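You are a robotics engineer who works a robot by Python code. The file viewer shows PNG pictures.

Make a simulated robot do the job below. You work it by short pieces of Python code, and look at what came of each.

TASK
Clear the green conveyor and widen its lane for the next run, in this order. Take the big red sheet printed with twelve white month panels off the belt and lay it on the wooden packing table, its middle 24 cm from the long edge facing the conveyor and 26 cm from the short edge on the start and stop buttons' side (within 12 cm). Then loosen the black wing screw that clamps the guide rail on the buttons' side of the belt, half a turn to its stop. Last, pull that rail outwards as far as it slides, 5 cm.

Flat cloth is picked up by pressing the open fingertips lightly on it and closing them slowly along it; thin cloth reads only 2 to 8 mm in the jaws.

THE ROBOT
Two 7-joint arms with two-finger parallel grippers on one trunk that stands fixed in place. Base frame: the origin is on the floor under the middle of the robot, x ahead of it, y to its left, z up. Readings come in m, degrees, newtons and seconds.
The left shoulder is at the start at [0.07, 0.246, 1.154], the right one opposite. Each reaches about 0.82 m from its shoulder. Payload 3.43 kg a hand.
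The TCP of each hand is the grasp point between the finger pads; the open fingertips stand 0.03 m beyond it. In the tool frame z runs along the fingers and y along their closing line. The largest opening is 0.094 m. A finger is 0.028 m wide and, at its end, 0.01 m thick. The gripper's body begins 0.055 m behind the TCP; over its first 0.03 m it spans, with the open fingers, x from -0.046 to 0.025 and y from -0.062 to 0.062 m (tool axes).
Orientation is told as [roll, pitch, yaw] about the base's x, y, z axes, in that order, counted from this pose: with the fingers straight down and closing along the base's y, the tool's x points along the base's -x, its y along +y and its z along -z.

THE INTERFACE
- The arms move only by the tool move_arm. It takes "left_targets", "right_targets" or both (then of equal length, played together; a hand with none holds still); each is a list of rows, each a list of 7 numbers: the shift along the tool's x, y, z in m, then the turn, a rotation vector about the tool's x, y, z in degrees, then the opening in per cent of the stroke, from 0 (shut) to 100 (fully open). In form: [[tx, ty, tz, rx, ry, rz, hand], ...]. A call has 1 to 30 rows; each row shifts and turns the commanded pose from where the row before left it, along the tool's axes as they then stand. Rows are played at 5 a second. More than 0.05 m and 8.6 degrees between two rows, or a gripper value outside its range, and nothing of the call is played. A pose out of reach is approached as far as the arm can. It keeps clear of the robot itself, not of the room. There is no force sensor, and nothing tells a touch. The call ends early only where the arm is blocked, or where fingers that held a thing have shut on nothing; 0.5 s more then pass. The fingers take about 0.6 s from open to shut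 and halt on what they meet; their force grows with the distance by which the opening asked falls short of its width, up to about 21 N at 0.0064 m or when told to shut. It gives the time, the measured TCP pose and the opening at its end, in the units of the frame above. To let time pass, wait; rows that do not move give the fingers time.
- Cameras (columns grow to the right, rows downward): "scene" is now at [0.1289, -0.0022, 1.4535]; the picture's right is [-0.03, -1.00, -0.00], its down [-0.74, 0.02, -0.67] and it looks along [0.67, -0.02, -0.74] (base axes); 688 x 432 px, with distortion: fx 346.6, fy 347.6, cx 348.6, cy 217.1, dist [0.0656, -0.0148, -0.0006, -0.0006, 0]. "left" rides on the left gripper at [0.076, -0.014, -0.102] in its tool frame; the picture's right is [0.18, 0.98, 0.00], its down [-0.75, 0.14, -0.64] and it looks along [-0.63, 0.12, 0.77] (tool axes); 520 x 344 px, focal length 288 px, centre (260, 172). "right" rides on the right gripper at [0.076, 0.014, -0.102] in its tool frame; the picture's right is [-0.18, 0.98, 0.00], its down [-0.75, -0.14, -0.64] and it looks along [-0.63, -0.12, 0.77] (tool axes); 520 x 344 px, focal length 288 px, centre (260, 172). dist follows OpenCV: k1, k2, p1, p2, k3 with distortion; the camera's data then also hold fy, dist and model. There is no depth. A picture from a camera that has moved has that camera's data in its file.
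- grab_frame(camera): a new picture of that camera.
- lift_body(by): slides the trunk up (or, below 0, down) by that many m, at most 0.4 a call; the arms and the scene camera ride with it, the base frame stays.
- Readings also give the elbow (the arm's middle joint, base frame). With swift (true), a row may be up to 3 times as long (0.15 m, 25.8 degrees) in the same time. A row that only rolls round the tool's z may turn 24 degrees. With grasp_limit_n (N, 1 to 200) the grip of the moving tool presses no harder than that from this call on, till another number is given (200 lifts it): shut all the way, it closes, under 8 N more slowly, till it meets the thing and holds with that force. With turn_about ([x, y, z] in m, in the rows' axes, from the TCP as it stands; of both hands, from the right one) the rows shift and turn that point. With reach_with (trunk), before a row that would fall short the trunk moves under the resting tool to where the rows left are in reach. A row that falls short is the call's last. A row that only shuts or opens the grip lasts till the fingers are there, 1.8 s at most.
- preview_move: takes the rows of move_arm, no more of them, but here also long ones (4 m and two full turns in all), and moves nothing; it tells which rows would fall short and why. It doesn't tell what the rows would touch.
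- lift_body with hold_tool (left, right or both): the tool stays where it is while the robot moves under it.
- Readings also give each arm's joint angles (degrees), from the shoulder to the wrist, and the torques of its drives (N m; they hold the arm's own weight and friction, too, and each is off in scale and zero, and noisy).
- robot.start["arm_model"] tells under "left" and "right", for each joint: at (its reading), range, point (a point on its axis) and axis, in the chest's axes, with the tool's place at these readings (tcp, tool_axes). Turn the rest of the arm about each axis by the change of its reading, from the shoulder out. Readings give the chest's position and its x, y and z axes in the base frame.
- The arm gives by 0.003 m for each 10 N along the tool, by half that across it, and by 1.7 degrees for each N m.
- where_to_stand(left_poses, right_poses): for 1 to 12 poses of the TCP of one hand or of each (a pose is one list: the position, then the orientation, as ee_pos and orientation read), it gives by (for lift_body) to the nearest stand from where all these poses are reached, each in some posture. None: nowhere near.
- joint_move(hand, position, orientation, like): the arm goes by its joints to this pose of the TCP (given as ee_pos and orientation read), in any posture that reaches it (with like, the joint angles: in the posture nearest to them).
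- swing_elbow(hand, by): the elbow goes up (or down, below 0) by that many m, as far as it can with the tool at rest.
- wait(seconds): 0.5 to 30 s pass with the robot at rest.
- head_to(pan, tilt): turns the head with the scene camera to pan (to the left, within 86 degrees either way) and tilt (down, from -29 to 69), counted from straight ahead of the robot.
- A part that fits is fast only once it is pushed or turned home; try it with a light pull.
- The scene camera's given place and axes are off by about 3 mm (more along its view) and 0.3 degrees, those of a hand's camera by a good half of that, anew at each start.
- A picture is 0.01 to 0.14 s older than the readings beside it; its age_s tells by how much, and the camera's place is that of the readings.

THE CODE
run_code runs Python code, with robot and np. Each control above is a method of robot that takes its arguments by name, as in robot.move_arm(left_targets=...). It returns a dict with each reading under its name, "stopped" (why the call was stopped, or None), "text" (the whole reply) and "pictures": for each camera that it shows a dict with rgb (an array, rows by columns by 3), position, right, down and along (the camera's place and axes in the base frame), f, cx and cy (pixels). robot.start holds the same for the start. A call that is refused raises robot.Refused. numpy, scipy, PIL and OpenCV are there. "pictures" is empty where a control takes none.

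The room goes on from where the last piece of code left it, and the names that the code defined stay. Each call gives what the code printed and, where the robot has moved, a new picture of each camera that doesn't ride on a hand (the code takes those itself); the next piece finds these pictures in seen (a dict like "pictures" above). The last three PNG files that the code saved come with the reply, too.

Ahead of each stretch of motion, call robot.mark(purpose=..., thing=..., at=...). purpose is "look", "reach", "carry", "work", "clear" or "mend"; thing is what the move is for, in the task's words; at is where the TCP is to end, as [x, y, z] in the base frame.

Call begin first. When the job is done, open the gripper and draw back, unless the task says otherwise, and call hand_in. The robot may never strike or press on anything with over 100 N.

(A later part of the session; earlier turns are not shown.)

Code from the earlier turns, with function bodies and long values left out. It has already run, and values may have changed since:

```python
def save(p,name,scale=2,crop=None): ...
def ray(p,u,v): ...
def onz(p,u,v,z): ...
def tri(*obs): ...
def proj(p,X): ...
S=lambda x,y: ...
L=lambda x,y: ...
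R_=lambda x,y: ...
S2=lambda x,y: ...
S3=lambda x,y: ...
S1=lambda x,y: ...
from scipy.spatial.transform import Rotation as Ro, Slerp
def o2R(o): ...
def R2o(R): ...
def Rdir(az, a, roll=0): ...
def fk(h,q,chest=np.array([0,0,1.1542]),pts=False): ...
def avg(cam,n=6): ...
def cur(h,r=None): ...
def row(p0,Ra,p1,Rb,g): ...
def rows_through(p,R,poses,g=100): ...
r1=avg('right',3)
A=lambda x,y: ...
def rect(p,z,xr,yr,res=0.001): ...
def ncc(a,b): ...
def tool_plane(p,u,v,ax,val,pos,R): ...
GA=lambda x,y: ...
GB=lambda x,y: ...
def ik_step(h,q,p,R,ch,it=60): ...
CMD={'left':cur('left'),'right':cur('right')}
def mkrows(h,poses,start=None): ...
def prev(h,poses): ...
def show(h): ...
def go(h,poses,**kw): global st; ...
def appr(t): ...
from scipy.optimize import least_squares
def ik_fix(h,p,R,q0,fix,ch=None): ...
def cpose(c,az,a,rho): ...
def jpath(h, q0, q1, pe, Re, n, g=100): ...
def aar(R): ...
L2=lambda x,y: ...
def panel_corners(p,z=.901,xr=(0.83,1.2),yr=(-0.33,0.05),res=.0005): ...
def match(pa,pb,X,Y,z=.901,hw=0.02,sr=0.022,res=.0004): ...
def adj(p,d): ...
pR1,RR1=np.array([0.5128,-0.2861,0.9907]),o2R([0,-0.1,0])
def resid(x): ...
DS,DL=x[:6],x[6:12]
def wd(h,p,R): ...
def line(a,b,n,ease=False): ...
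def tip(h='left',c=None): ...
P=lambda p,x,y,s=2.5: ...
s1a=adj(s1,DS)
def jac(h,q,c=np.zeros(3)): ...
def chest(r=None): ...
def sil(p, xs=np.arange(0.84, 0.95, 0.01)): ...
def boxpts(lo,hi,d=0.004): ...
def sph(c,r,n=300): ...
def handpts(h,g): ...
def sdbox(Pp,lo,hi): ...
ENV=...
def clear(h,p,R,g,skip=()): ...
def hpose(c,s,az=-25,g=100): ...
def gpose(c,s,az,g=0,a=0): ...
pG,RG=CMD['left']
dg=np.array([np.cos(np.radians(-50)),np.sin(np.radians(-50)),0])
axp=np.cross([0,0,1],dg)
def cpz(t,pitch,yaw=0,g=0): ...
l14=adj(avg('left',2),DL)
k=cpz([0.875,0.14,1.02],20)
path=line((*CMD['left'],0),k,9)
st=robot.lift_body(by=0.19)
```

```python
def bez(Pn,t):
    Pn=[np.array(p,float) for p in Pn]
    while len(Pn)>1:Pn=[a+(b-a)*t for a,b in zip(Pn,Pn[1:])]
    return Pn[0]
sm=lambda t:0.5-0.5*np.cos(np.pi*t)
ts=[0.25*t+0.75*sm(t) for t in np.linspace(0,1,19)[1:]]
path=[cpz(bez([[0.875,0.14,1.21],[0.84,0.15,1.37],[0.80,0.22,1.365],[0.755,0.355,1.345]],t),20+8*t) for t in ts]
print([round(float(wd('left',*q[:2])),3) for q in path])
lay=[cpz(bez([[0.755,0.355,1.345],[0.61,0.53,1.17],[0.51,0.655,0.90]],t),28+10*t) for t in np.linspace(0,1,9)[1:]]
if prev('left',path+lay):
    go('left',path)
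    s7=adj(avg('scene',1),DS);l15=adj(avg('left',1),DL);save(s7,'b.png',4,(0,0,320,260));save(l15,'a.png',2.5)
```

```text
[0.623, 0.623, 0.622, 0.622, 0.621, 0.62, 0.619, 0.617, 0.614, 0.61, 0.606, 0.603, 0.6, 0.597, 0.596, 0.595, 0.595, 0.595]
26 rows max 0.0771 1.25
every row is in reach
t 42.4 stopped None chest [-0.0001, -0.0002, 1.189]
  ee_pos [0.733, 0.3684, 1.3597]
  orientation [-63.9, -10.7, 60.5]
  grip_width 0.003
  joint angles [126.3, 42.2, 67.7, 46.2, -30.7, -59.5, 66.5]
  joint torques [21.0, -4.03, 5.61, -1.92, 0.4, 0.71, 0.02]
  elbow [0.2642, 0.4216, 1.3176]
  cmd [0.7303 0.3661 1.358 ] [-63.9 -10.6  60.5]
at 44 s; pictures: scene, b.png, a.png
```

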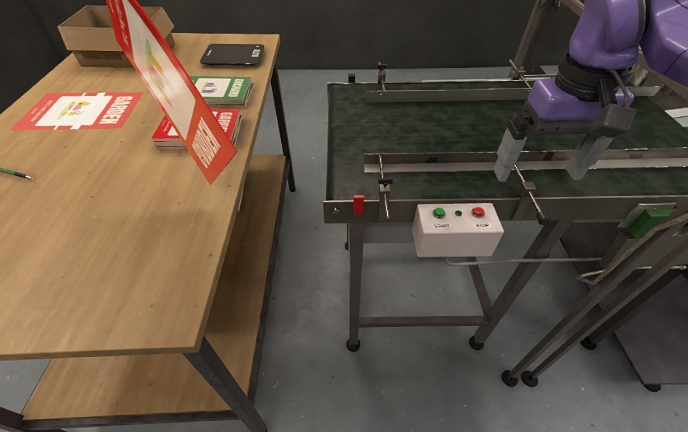

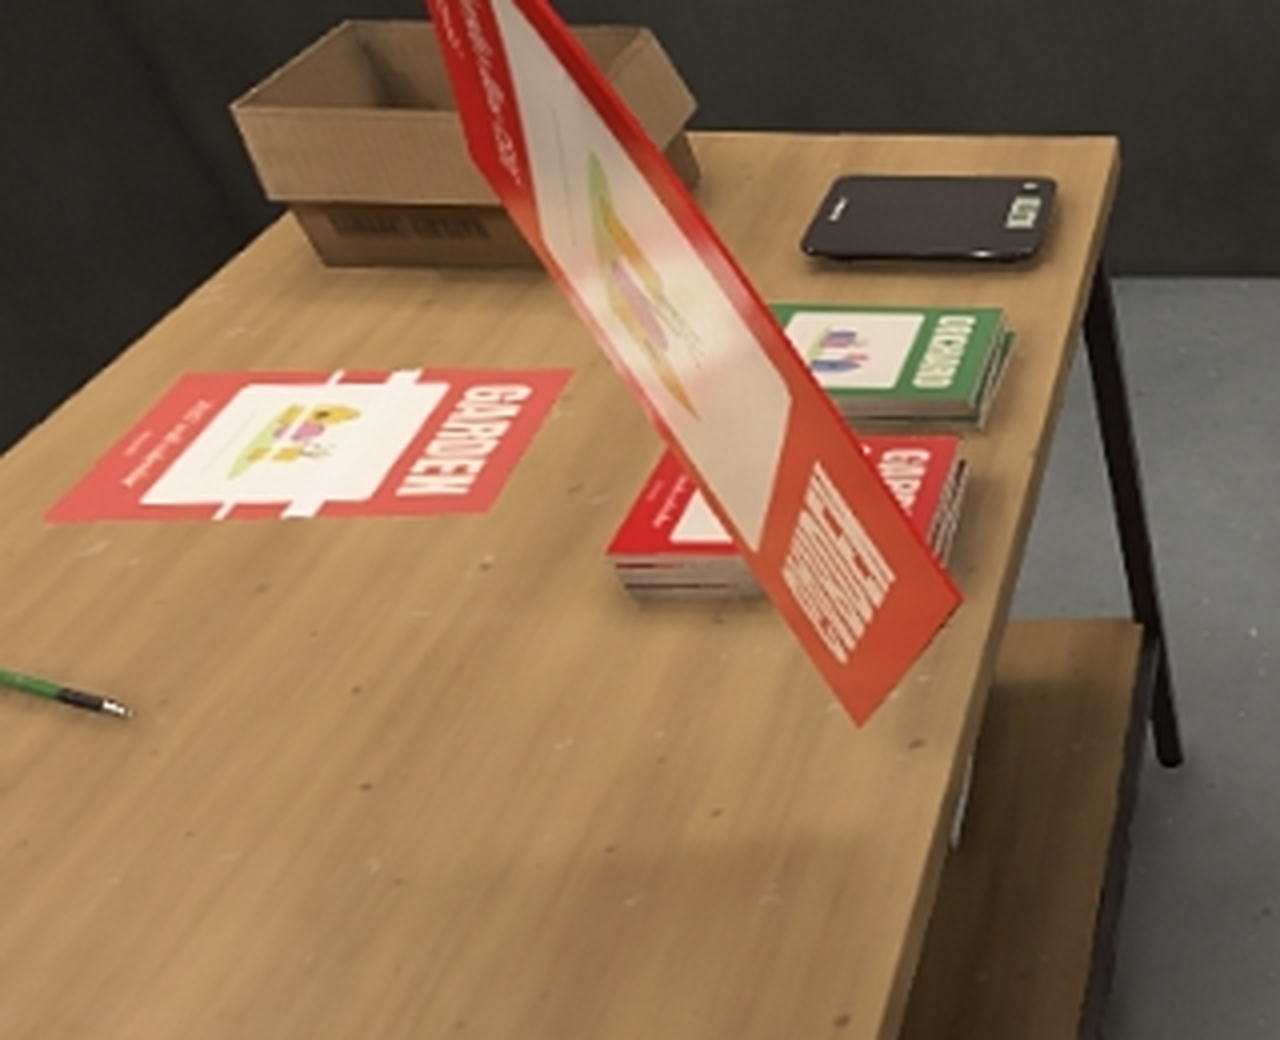

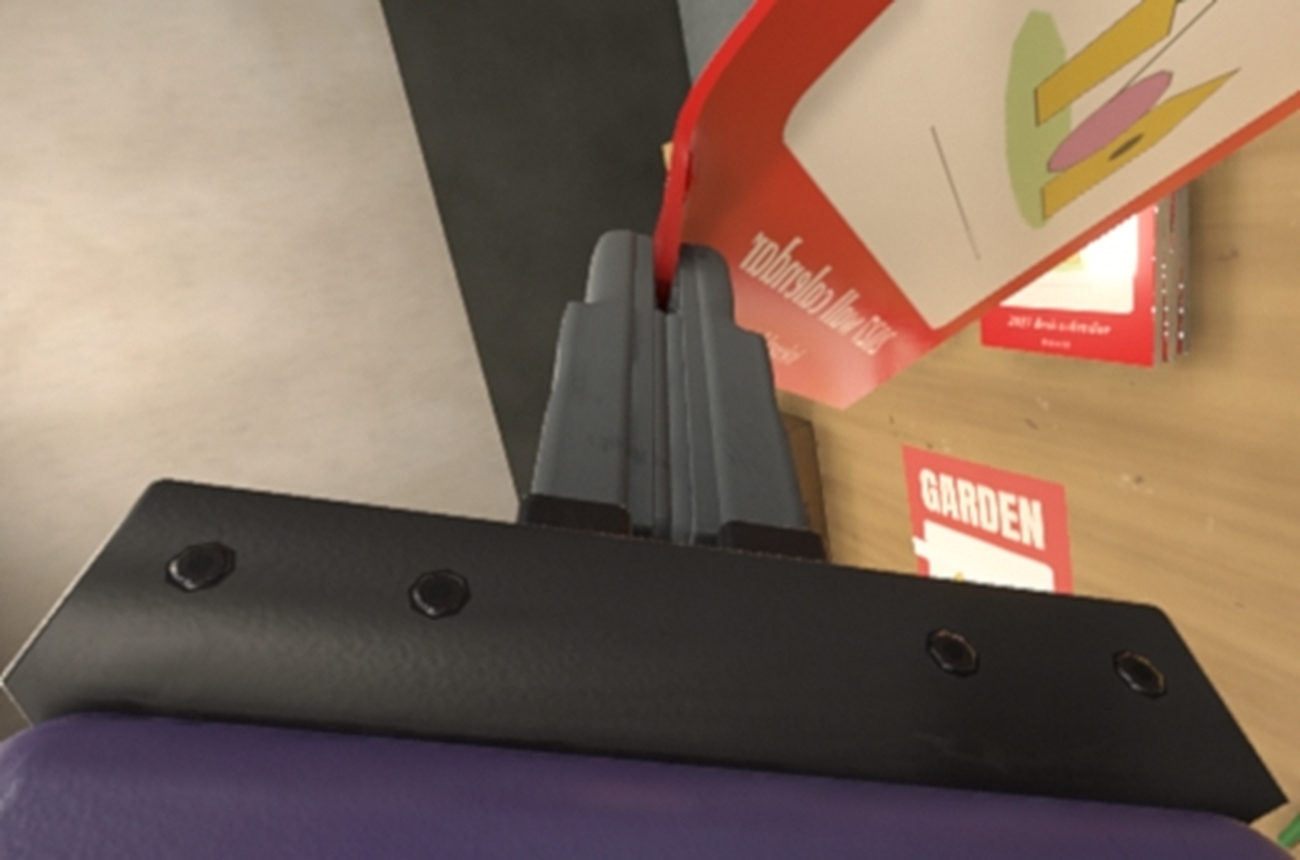

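```python
def f(x):
    FL,T,NR=x[:3],x[3:6],x[6:]
    r=[*(proj(s7,FL)-P(s7,470,152,4)[1:]),*(proj(s7,T)-P(s7,860,728,4)[1:]),*(proj(s7,NR)-P(s7,962,600,4)[1:]),*(proj(l15,FL)-P(l15,843,408)[1:])]
    return np.r_[r,500*(np.linalg.norm(FL-T)-.349),500*(np.linalg.norm(NR-T)-.297),300*(np.linalg.norm(NR-FL)-.458)]
so=least_squares(f,[.95,.48,1.17,.76,.33,.93,.62,.2,1.1]);print(so.x.reshape(3,3),so.fun.round(1))
FL,T,NR=so.x.reshape(3,3);n_=np.cross(FL-T,NR-T);n_/=np.linalg.norm(n_);print('normal',n_,np.degrees(np.arctan2(n_[1],n_[0])),'4th',FL+NR-T)
print('table',[onz(s7,*uv,.881).round(3) for uv in ((195,345),(0,356),(279,34))], 'pen',onz(*P(s7,130,714,4),.885),'stack',onz(*P(s7,630,598,4),.881))
```

```text
[[0.9318 0.4675 1.1766]
 [0.7506 0.2985 0.9305]
 [0.5924 0.1622 1.1417]] [ 0.8 -0.8 -0.1 -0.1  0.   0.   0.6  0.4  0.1  0.  -0. ]
normal [ 0.6675 -0.7443  0.0197] -48.11230740861764 4th [0.7736 0.3312 1.3878]
table [array([0.381, 0.258, 0.881]), array([0.376, 0.571, 0.881]), array([1.742, 0.259, 0.881])] pen [0.8162 0.7648 0.885 ] stack [0.9403 0.5114 0.881 ]
at 44 s; pictures: none, as the robot has not moved
```

```python
ENV['table']=([.378,.256,.85],[1.74,1.05,.883])
ctrl=[[0.755,0.355,1.345],[0.775,0.40,1.27],[0.545,0.615,1.235],[0.503,0.662,0.905]]
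Rend=Rdir(-27,36,92);sl=Slerp([0,.5,1],Ro.from_matrix([CMD['left'][1],cpz([0,0,0],40)[1],Rend]))
path=[]
for t in [0.4*t+0.6*sm(t) for t in np.linspace(0,1,25)[1:]]:
    c=bez(ctrl,t);R=sl(min(t,1)).as_matrix();path.append((c-R@[0,0,.03],R,0));print(c.round(3),np.linalg.norm(c-[0.755,0.335,0.881]).round(3),round(wd('left',*path[-1][:2]),3),clear('left',*path[-1])[0])
prev('left',path)
```

```text
[0.756 0.358 1.341] 0.46 0.595 (443.4, 'fp', 'stack')
[0.756 0.362 1.335] 0.455 0.596 (438.5, 'fp', 'stack')
[0.756 0.367 1.329] 0.449 0.596 (433.0, 'fp', 'stack')
[0.753 0.375 1.322] 0.443 0.595 (426.2, 'fp', 'table')
[0.749 0.384 1.314] 0.436 0.593 (418.1, 'fp', 'table')
[0.743 0.396 1.305] 0.428 0.59 (409.1, 'fp', 'table')
[0.734 0.41  1.295] 0.421 0.586 (399.0, 'fp', 'table')
[0.722 0.427 1.283] 0.414 0.581 (387.7, 'fp', 'table')
[0.707 0.445 1.27 ] 0.407 0.574 (374.9, 'fp', 'table')
[0.691 0.465 1.256] 0.402 0.567 (360.4, 'fp', 'table')
[0.672 0.486 1.239] 0.398 0.56 (344.0, 'fp', 'table')
[0.652 0.508 1.221] 0.395 0.553 (325.3, 'fp', 'table')
[0.632 0.53  1.199] 0.393 0.547 (304.4, 'fp', 'table')
[0.612 0.551 1.176] 0.393 0.543 (281.1, 'fp', 'table')
[0.592 0.571 1.15 ] 0.393 0.541 (255.5, 'fp', 'table')
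[0.574 0.589 1.122] 0.394 0.541 (227.8, 'fp', 'table')
[0.558 0.606 1.093] 0.396 0.542 (198.5, 'fp', 'table')
[0.544 0.62  1.062] 0.398 0.546 (168.2, 'fp', 'table')
[0.532 0.632 1.031] 0.401 0.552 (137.7, 'fp', 'table')
[0.522 0.642 1.001] 0.403 0.559 (107.8, 'fp', 'table')
[0.515 0.649 0.973] 0.406 0.566 (79.4, 'fp', 'table')
[0.51  0.655 0.946] 0.409 0.574 (53.5, 'fp', 'table')
[0.506 0.659 0.924] 0.411 0.581 (30.9, 'fp', 'table')
[0.503 0.662 0.905] 0.414 0.588 (12.3, 'fp', 'table')
24 rows max 0.0382 1.51
every row is in reach
at 45 s; pictures: scene
```

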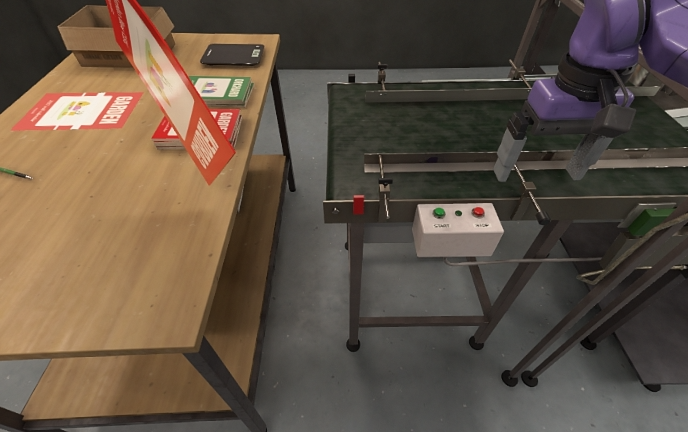

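```python
ctrl=[[0.755,0.355,1.345],[0.84,0.365,1.255],[0.54,0.625,1.245],[0.497,0.668,0.903]]
path=[]
for t in [0.4*t+0.6*sm(t) for t in np.linspace(0,1,27)[1:]]:
    c=bez(ctrl,t);R=sl(min(t,1)).as_matrix();path.append((c-R@[0,0,.03],R,0))
    if len(path)%2==0:print(c.round(3),np.linalg.norm(c-[0.775,0.33,0.881]).round(3),round(wd('left',*path[-1][:2]),3))
if prev('left',path):
    go('left',path)
    s8=adj(avg('scene',1),DS);l16=adj(avg('left',1),DL);save(s8,'b.png',3.5,(0,100,300,380));save(l16,'a.png',2.5)
```

```text
[0.763 0.357 1.335] 0.455 0.6
[0.769 0.364 1.321] 0.441 0.604
[0.768 0.379 1.305] 0.426 0.605
[0.756 0.403 1.285] 0.411 0.6
[0.731 0.436 1.263] 0.399 0.588
[0.695 0.477 1.235] 0.392 0.572
[0.652 0.521 1.2  ] 0.392 0.557
[0.608 0.564 1.157] 0.398 0.547
[0.568 0.601 1.105] 0.408 0.546
[0.537 0.63  1.049] 0.418 0.552
[0.516 0.65  0.993] 0.427 0.564
[0.503 0.662 0.942] 0.433 0.578
[0.497 0.668 0.903] 0.438 0.591
26 rows max 0.0379 1.39
every row is in reach
t 51.3 stopped None chest [-0.0003, 0.0011, 1.1893]
  ee_pos [0.4777, 0.6794, 0.9226]
  orientation [-54.0, -1.8, 61.5]
  grip_width 0.003
  joint angles [103.3, 82.0, 36.2, 49.2, 22.3, -67.5, 3.1]
  joint torques [9.1, -3.72, 4.11, -2.39, 0.55, 0.14, 0.05]
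  elbow [0.1305, 0.5341, 1.1813]
  cmd [0.4754 0.679  0.9206] [-54.   -1.6  61.8]
at 51 s; pictures: scene, b.png, a.png
```

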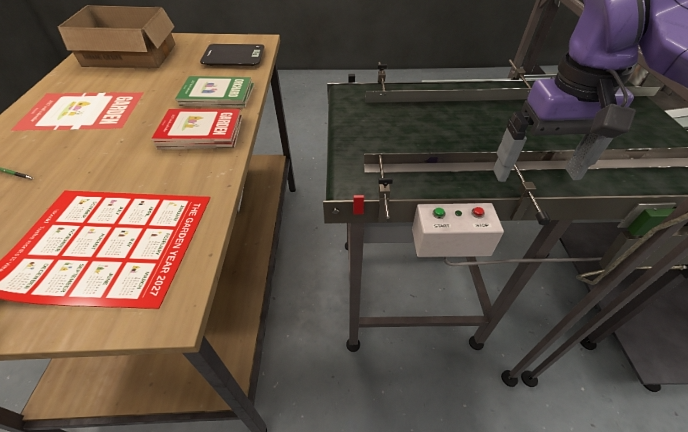

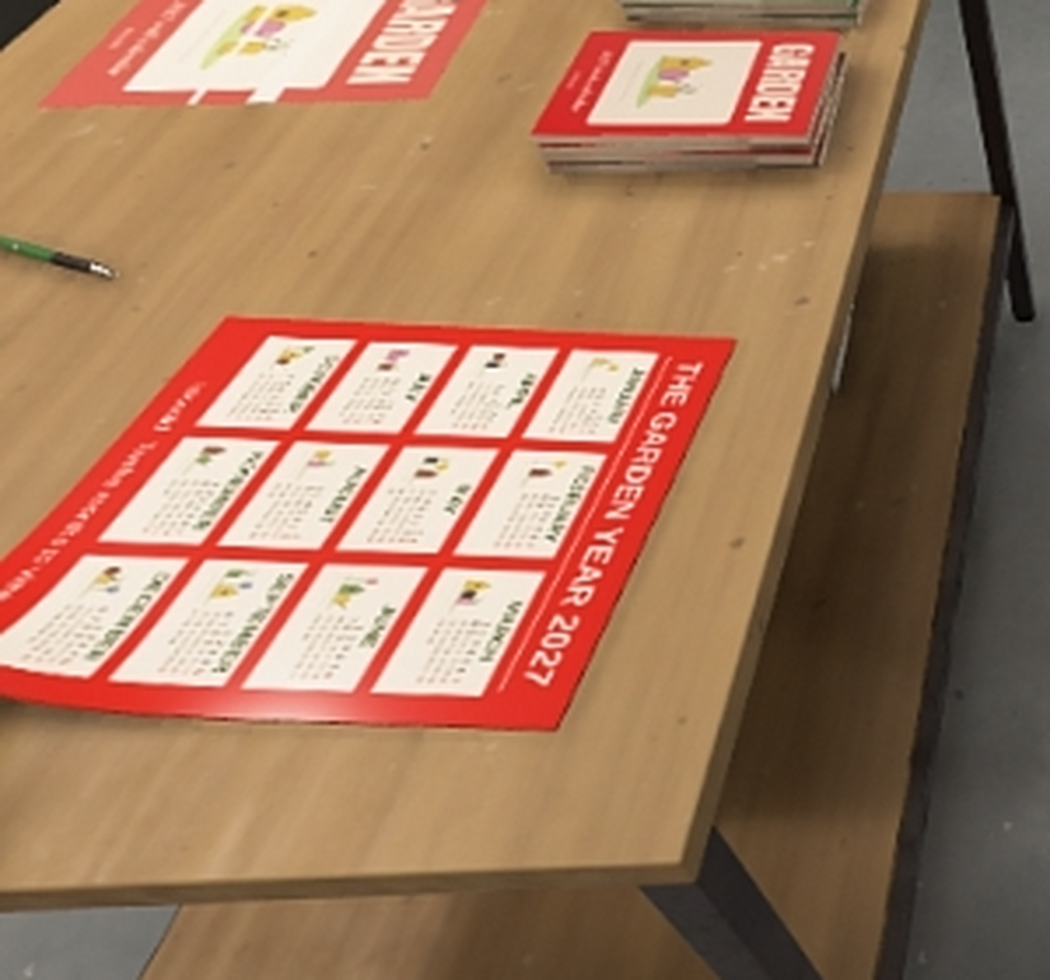

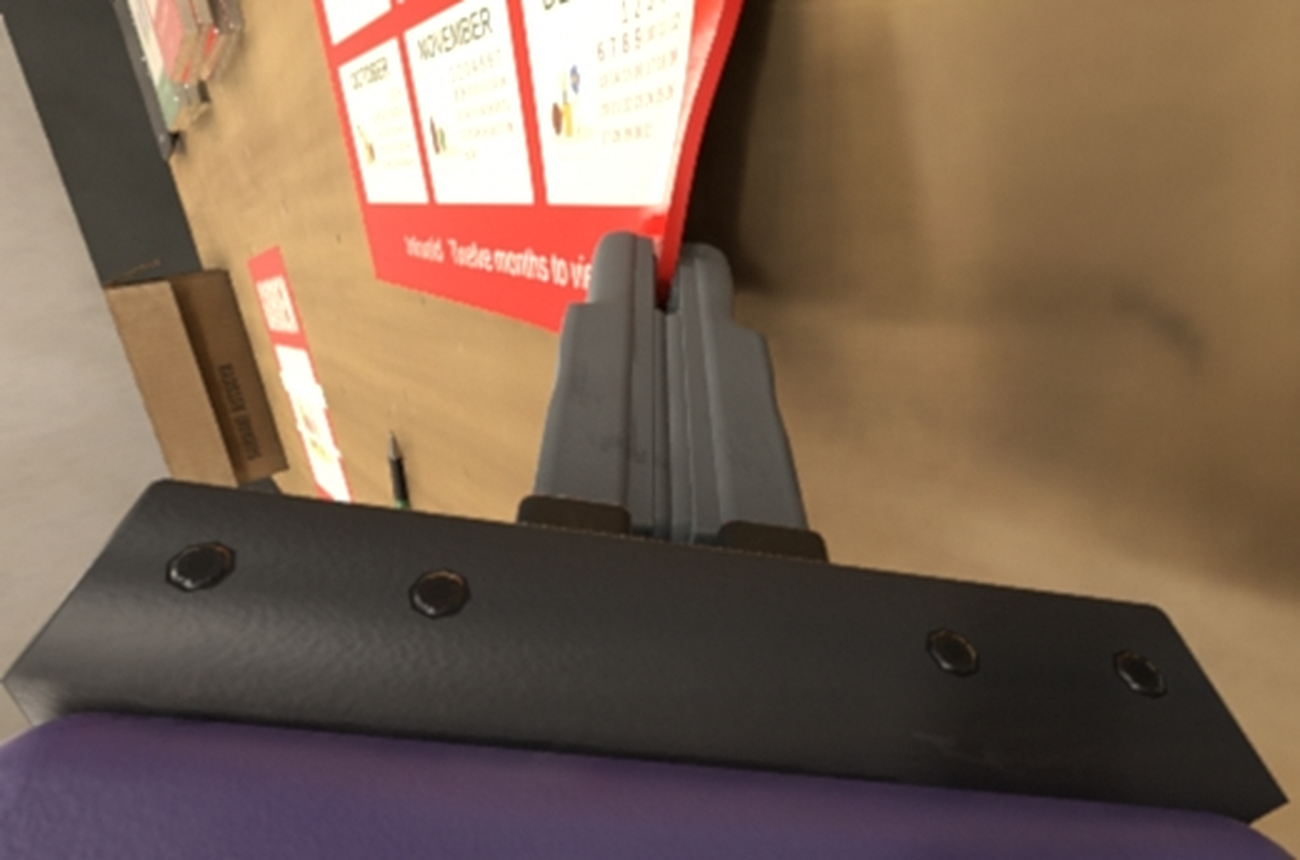

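```python
FL,T,NR=[onz(*P(s8,x,y+350,3.5),.884) for x,y in ((227,317),(736,340),(557,729))];print(FL,T,NR,'centre',(FL+NR)/2,np.linalg.norm(FL-T),np.linalg.norm(NR-T))
p,R=CMD['left'];b=-np.array([np.cos(np.radians(-27)),np.sin(np.radians(-27)),0])
path=[(p+[0,0,.002],R,14),(p+[0,0,.003],R,24),(p+b*.004+[0,0,.004],R,26),(p+b*.014+[0,0,.004],R,26),(p+b*.026+[0,0,.005],R,26),(p+b*.04+[0,0,.01],R,28),(p+b*.055+[0,0,.03],R,36),(p+b*.062+[0,-.01,.06],R,50),(p+b*.065+[0,-.025,.095],R,60),(p+b*.065+[0,-.04,.12],R,60)]
robot.mark(purpose='clear',thing='big red sheet on the packing table',at=[float(v) for v in path[-1][0]])
print(min(clear('left',*q)[0] for q in path))
if prev('left',path):
    go('left',path)
    s9=adj(avg('scene',3),DS);l17=adj(avg('left',1),DL);save(l17,'a.png',2);save(s9,'b.png',14,(350,160,420,230));save(s9,'c.png',12,(495,160,575,240))
```

```text
[0.7734 0.6699 0.884 ] [0.7469 0.3219 0.884 ] [0.4521 0.3433 0.884 ] centre [0.6128 0.5066 0.884 ] 0.34897168778116777 0.29556951457490804
(4.2, 'fp', 'table')
10 rows max 0.0377 0.0
every row is in reach
t 53.8 stopped None chest [0.0, 0.0012, 1.1891]
  ee_pos [0.4193, 0.6705, 1.0421]
  orientation [-53.8, -1.7, 61.8]
  grip_width 0.0569
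  joint angles [109.0, 106.7, 72.6, 72.4, -23.2, -77.9, 37.7]
  joint torques [5.43, -4.65, 6.65, 0.11, 0.57, 0.28, -0.02]
  elbow [0.0195, 0.53, 1.1604]
  cmd [0.4175 0.6685 1.0406] [-54.   -1.6  61.8]
at 54 s; pictures: scene, a.png, b.png, c.png
```

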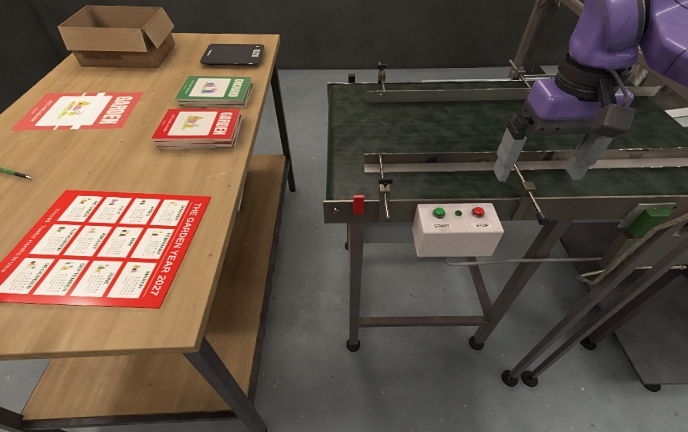

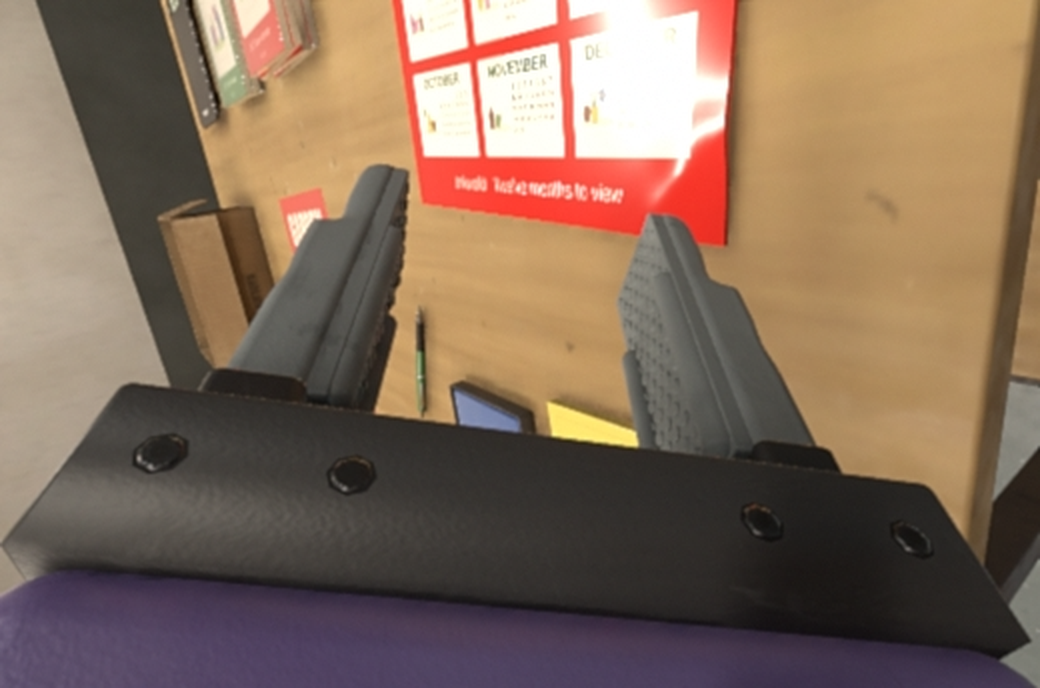

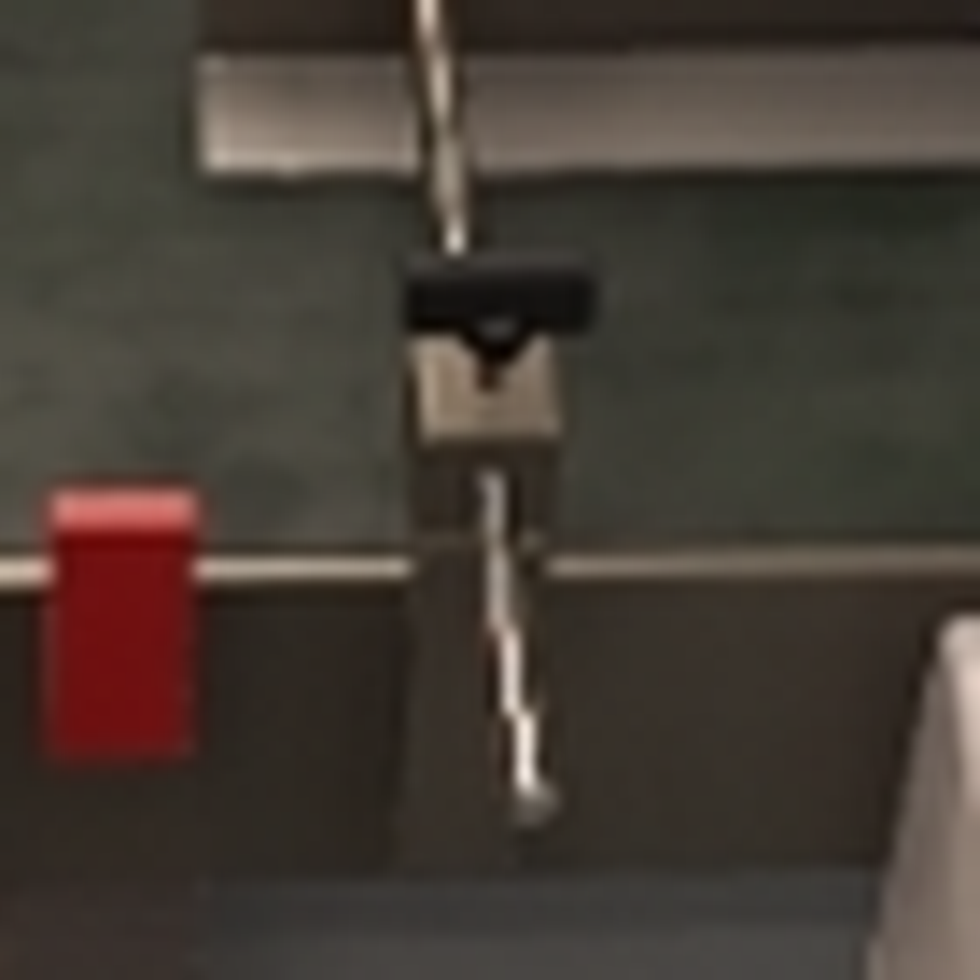

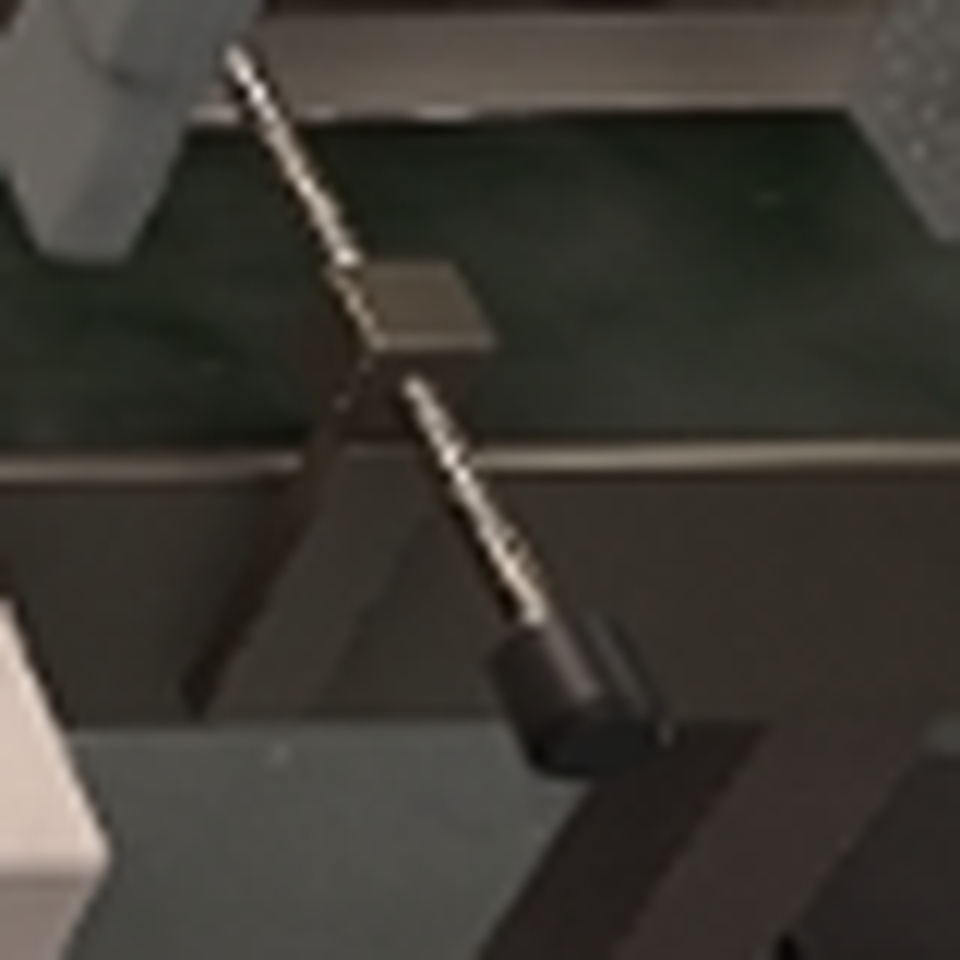

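```python
B9=lambda x,y:(s9,350+x/14-.5,160+y/14-.5);Aa=lambda x,y:(s1a,*A(x,y)[1:])
for n,o in dict(topc=(B9(501,264),Aa(556,553)),botfront=(B9(499,334),Aa(556,608)),block=(B9(487,385),Aa(546,655)),blockfront=(B9(489,441),Aa(549,682)),L=(B9(405,300),Aa(498,585)),R=(B9(596,300),Aa(614,583)),rodend=(B9(532,803),Aa(576,875))).items():print(n,tri(*o))
CMD['right']=cur('right');show('right')
W=np.array([0.708,-0.100,0.969])
def wpose(c,yaw,g,tilt=9.5):
    d=np.array(W[:2])-[0.0698,-0.2462];d/=np.linalg.norm(d);ax=np.array([d[1],-d[0],0])
    R=Ro.from_rotvec(ax*np.radians(tilt)).as_matrix()@o2R([0,0,yaw]);return (np.array(c)-R@[0,0,.0235],R,g)
hv=wpose(W+[-0.003,0,0.035],90,35);print(hv[1][:,2],wd('right',*hv[:2]),wd('right',*wpose(W,90,0)[:2]))
path=line((*CMD['right'],100),hv,13)
prev('right',path+[wpose(W,y,35) for y in range(90,295,17)])
```

```text
topc (array([ 0.7038, -0.0988,  0.9766]), [0.0001, 0.0001])
botfront (array([ 0.7051, -0.1003,  0.9605]), [0.0002, 0.0002])
block (array([ 0.7128, -0.1005,  0.9421]), [0.0001, 0.0001])
blockfront (array([ 0.699 , -0.0996,  0.9426]), [0.0002, 0.0002])
L (array([ 0.7077, -0.0849,  0.9657]), [0.0001, 0.0001])
R (array([ 0.7058, -0.1151,  0.9669]), [0.0001, 0.0001])
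rodend (array([ 0.63  , -0.1006,  0.9313]), [0.0001, 0.0001])
t 53.8 stopped None chest [0.0, 0.0012, 1.1891]
  ee_pos [0.5139, -0.2839, 1.1785]
  orientation [0.0, 0.0, 0.0]
  grip_width 0.0943
  joint angles [123.8, 53.2, 74.6, 91.4, 65.1, 127.0, 172.4]
  joint torques [16.37, -2.98, 7.86, -1.83, 0.08, -0.2, 0.02]
  elbow [0.2357, -0.4642, 1.2918]
  cmd [ 0.5139 -0.2839  1.1785] [0. 0. 0.]
[ 0.1609  0.0369 -0.9863] 0.6170961404699645 0.6195673657653802
26 rows max 0.0351 17.0
every row is in reach
at 54 s; pictures: scene
```

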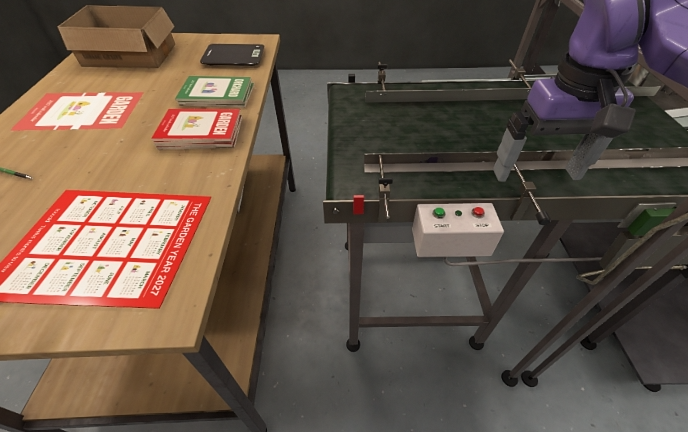

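```python
W=np.array([0.709,-0.100,0.969]);TL=9.0
hv=wpose(W+[-0.002,0,0.028],90,35,TL)
robot.mark(purpose='reach',thing='black wing screw of the guide rail on the buttons side',at=[float(v) for v in wpose(W,90,0,TL)[0]])
path=line((*CMD['right'],100),hv,13)
path=[(p+np.array([0,0,0.03])*np.sin(np.pi*(i+1)/13),R,g) for i,(p,R,g) in enumerate(path)]
print([round(float(wd('right',*q[:2])),3) for q in path])
if prev('right',path):
    go('right',path);print(tip('right',[0,0,.0235]))
    r3=avg('right',3);s10=adj(avg('scene',3),DS);save(r3,'a.png',2.5);save(r3,'b.png',7,(180,20,340,170));save(s10,'c.png',10,(340,120,440,220))
```

```text
[0.489, 0.498, 0.508, 0.517, 0.527, 0.537, 0.547, 0.557, 0.568, 0.58, 0.593, 0.606, 0.621]
13 rows max 0.028 6.95
every row is in reach
t 57.0 stopped None chest [-0.0003, 0.0013, 1.1891]
  ee_pos [0.7029, -0.1034, 1.0224]
  orientation [-8.6, -2.0, 90.0]
  grip_width 0.033
  joint angles [95.7, 1.9, 76.2, 28.2, 73.7, 95.9, 86.7]
  joint torques [24.03, -0.23, 4.39, -1.11, -0.13, -0.35, 0.06]
  elbow [0.3595, -0.2254, 1.2071]
  cmd [ 0.7034 -0.1008  1.0202] [-8.8 -2.  90.2]
[ 0.7064 -0.1026  0.9992]
at 57 s; pictures: scene, a.png, b.png, c.png
```

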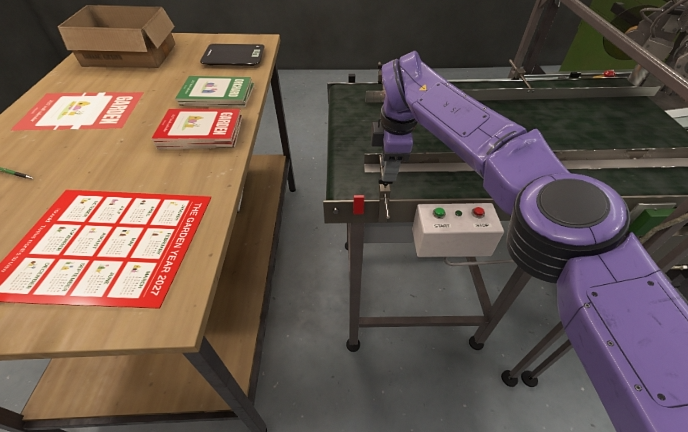

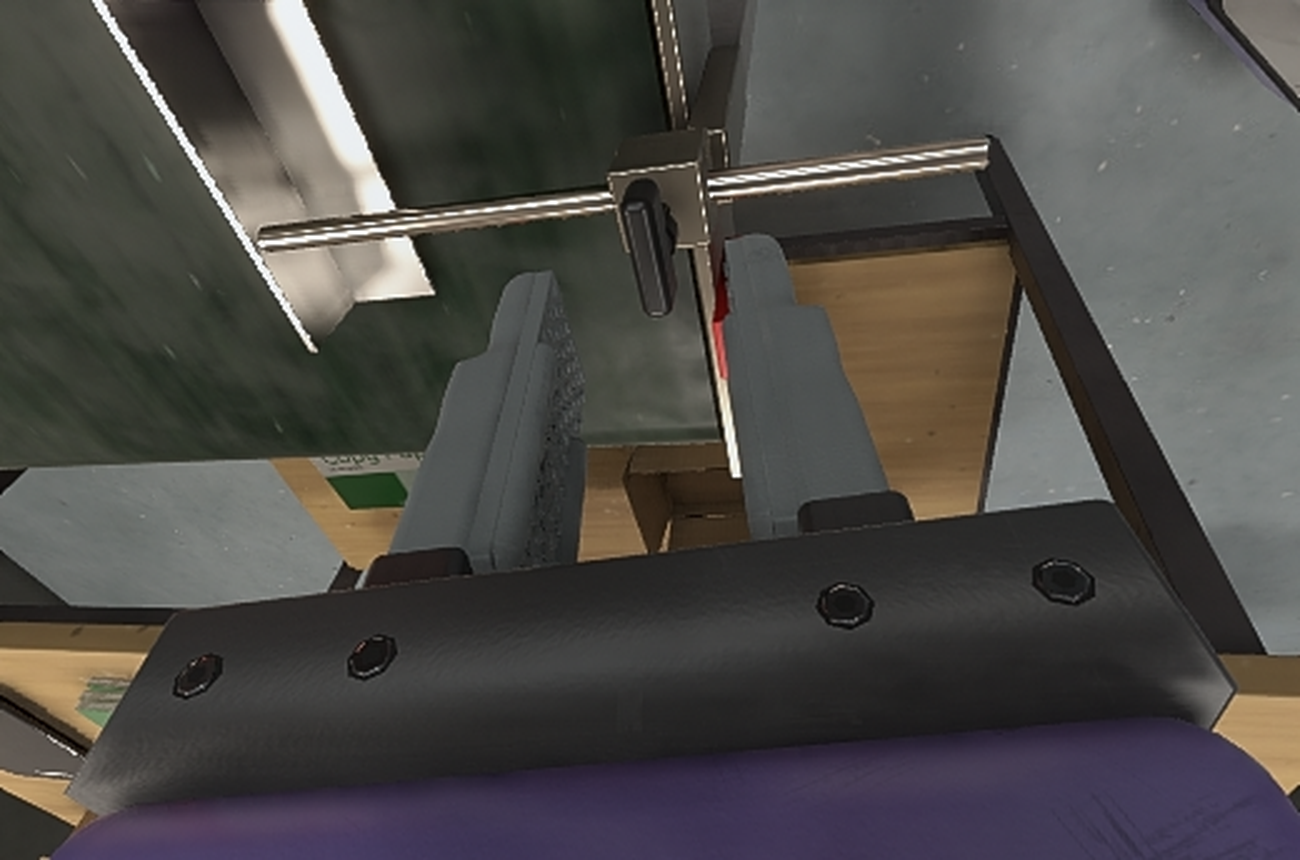

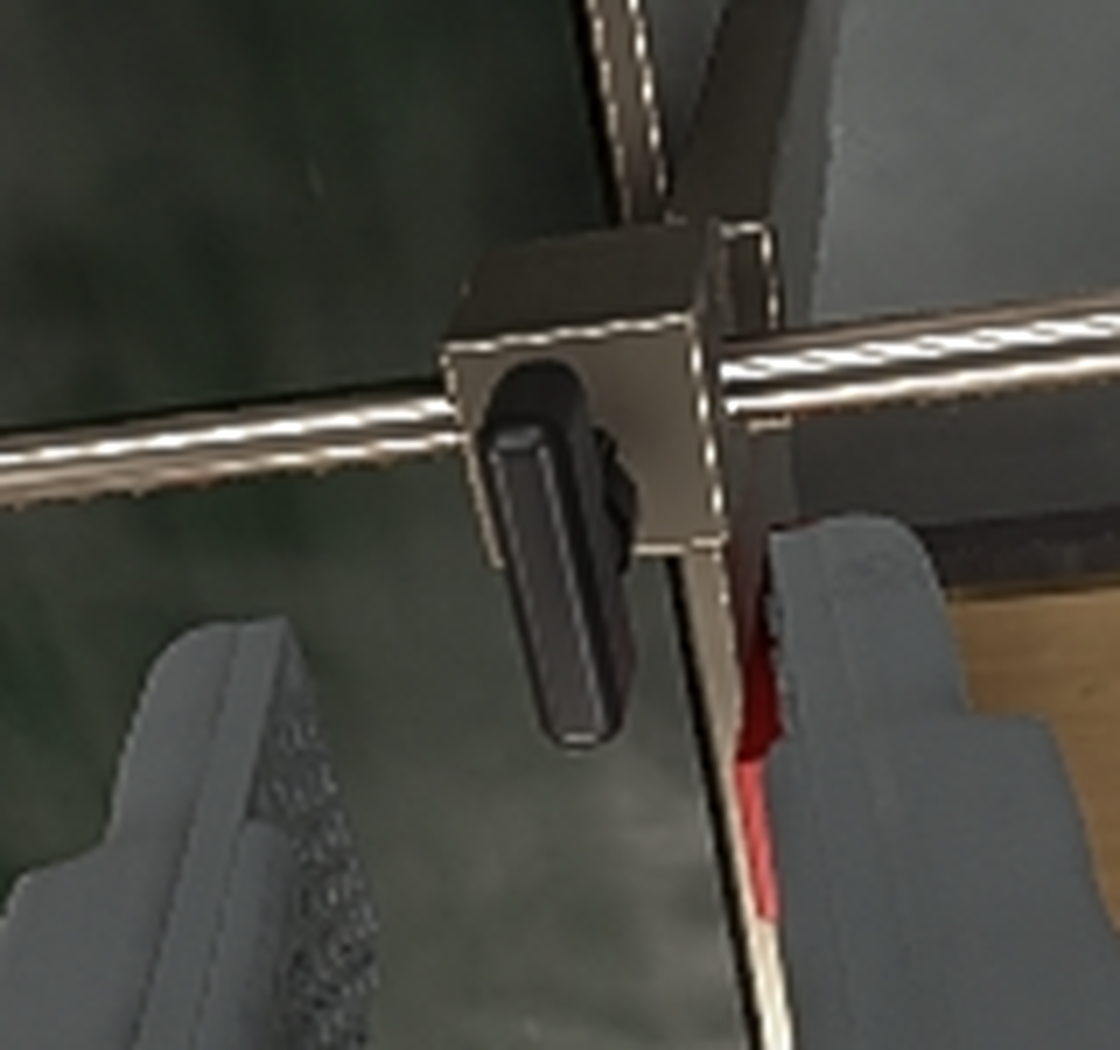

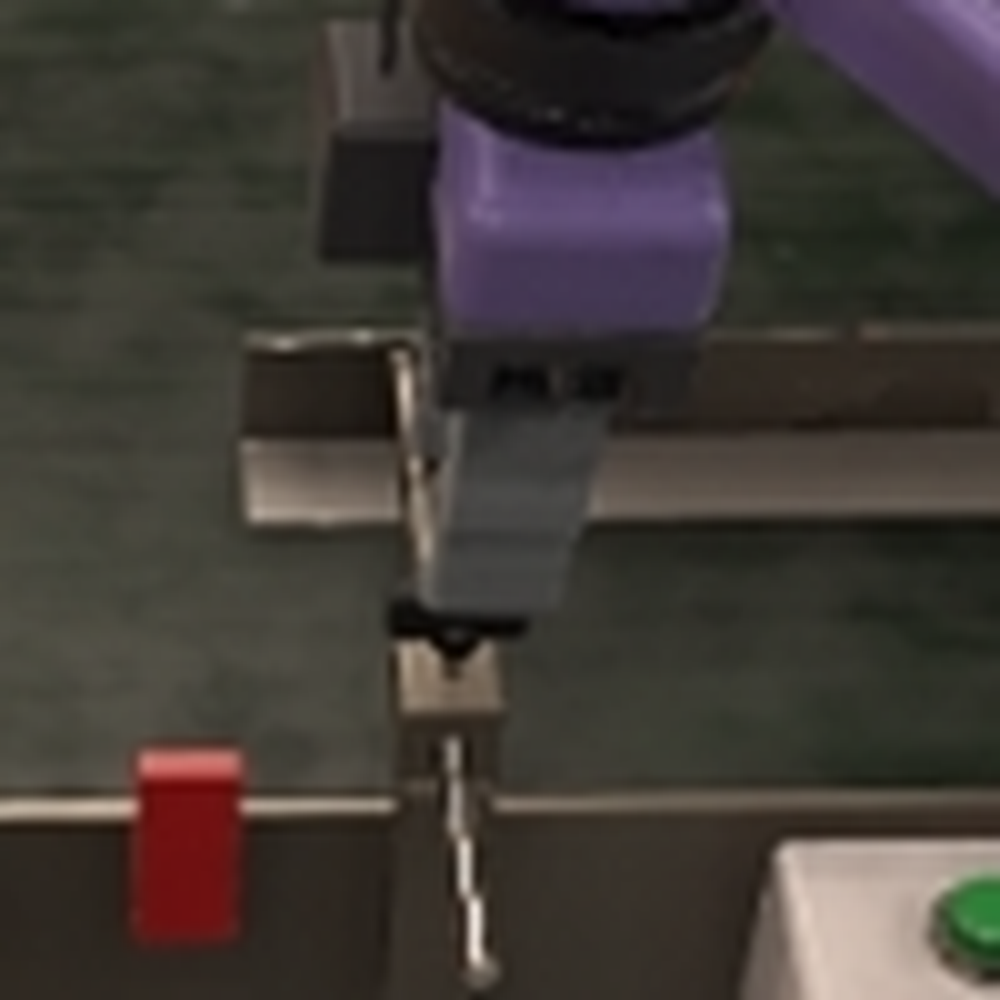

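```python
pH,RH=cur('right');C3=lambda x,y:(180+x/7-.5,20+y/7-.5)
obs=[(r3,pH,RH,[.014,-.0175,.03],C3(288,616)),(r3,pH,RH,[.014,.0175,.03],C3(772,533)),
     (r1,pR1,RR1,[.014,-.0482,.03],(329/2-.5,236/2-.5)),(r1,pR1,RR1,[-.014,-.0482,.03],(364/2-.5,322/2-.5)),(r1,pR1,RR1,[.014,.0482,.03],(709/2-.5,169/2-.5))]
def f(d): return np.r_[np.concatenate([(proj(adj(c,d),p+R@np.array(v))-uv)/1.0 for c,p,R,v,uv in obs]),d[:3]/[.002,.002,.003],d[3:]/.2]
so=least_squares(f,np.zeros(6),x_scale=[.001]*3+[.1]*3);DR=so.x;print(DR,so.fun.round(1))
r3a=adj(r3,DR)
print('blockfront',tri(B9(489,441),Aa(549,682),(r3a,*C3(711,437))))
print('block c',tri(B9(487,385),Aa(546,655),(r3a,*C3(590,452))),[onz(r3a,*C3(*xy),.942).round(4) for xy in ((440,348),(697,315),(726,546),(494,570))])
print('top',tri(B9(501,264),Aa(556,553),(r3a,*C3(551,592))),[onz(r3a,*C3(*xy),.974).round(4) for xy in ((520,425),(580,750),(507,600),(597,590))])
print('rodend',tri(B9(532,803),Aa(576,875),P(r3a,988,152)),'rail',onz(*P(r3a,315,350),.936),onz(*P(r3a,435,293),.906))
```

```text
[-0.0001 -0.0014 -0.0005  0.0274 -0.0249 -0.0021] [ 0.5 -2.5  0.3 -2.6 -0.8  1.7  0.8  0.8 -0.6  2.6 -0.  -0.7 -0.2  0.1 -0.1 -0. ]
blockfront (array([ 0.7011, -0.0999,  0.941 ]), [0.0004, 0.0004, 0.0002])
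block c (array([ 0.7126, -0.1004,  0.9423]), [0.0, 0.0002, 0.0001]) [array([ 0.7248, -0.1119,  0.942 ]), array([ 0.7007, -0.1118,  0.942 ]), array([ 0.7013, -0.0889,  0.942 ]), array([ 0.7247, -0.0889,  0.942 ])]
top (array([ 0.7122, -0.1005,  0.9704]), [0.001, 0.0014, 0.0008]) [array([ 0.7107, -0.118 ,  0.974 ]), array([ 0.7116, -0.0878,  0.974 ]), array([ 0.7149, -0.1031,  0.974 ]), array([ 0.7073, -0.1031,  0.974 ])]
rodend (array([ 0.6302, -0.1006,  0.9311]), [0.0002, 0.0001, 0.0001]) rail [ 0.8449 -0.0612  0.936 ] [ 0.81   -0.0619  0.906 ]
at 57 s; pictures: none, as the robot has not moved
```

```python
CMD['right']=(cur('right')[0],CMD['right'][1])
W=np.array([0.7128,-0.1004,0.9662]);TL=9.8
k=wpose(W,90,28,TL);print(wd('right',*k[:2]))
path=line((*CMD['right'],35),k,5,True)+[(k[0],k[1],16),(k[0],k[1],4)]
if prev('right',path):
    go('right',path);print(tip('right',[0,0,.0235]))
    r4=adj(avg('right',2),DR);save(r4,'b.png',7,(180,20,340,170));save(avg('scene',2),'c.png',10,(340,120,440,220))
```

```text
0.6231088381507034
7 rows max 0.0104 0.25
every row is in reach
t 59.3 stopped None chest [-0.0007, 0.001, 1.1891]
  ee_pos [0.7076, -0.1012, 0.9878]
  orientation [-9.5, -1.9, 90.0]
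  grip_width 0.0118
  joint angles [91.9, 0.3, 76.6, 25.3, 73.6, 91.4, 87.7]
  joint torques [25.67, -0.61, 4.16, -2.11, -0.25, -0.69, -0.04]
  elbow [0.3584, -0.2214, 1.1936]
  cmd [ 0.7089 -0.1013  0.9894] [-9.6 -2.2 90.2]
[ 0.7115 -0.1004  0.9646]
at 59 s; pictures: scene, b.png, c.png
```

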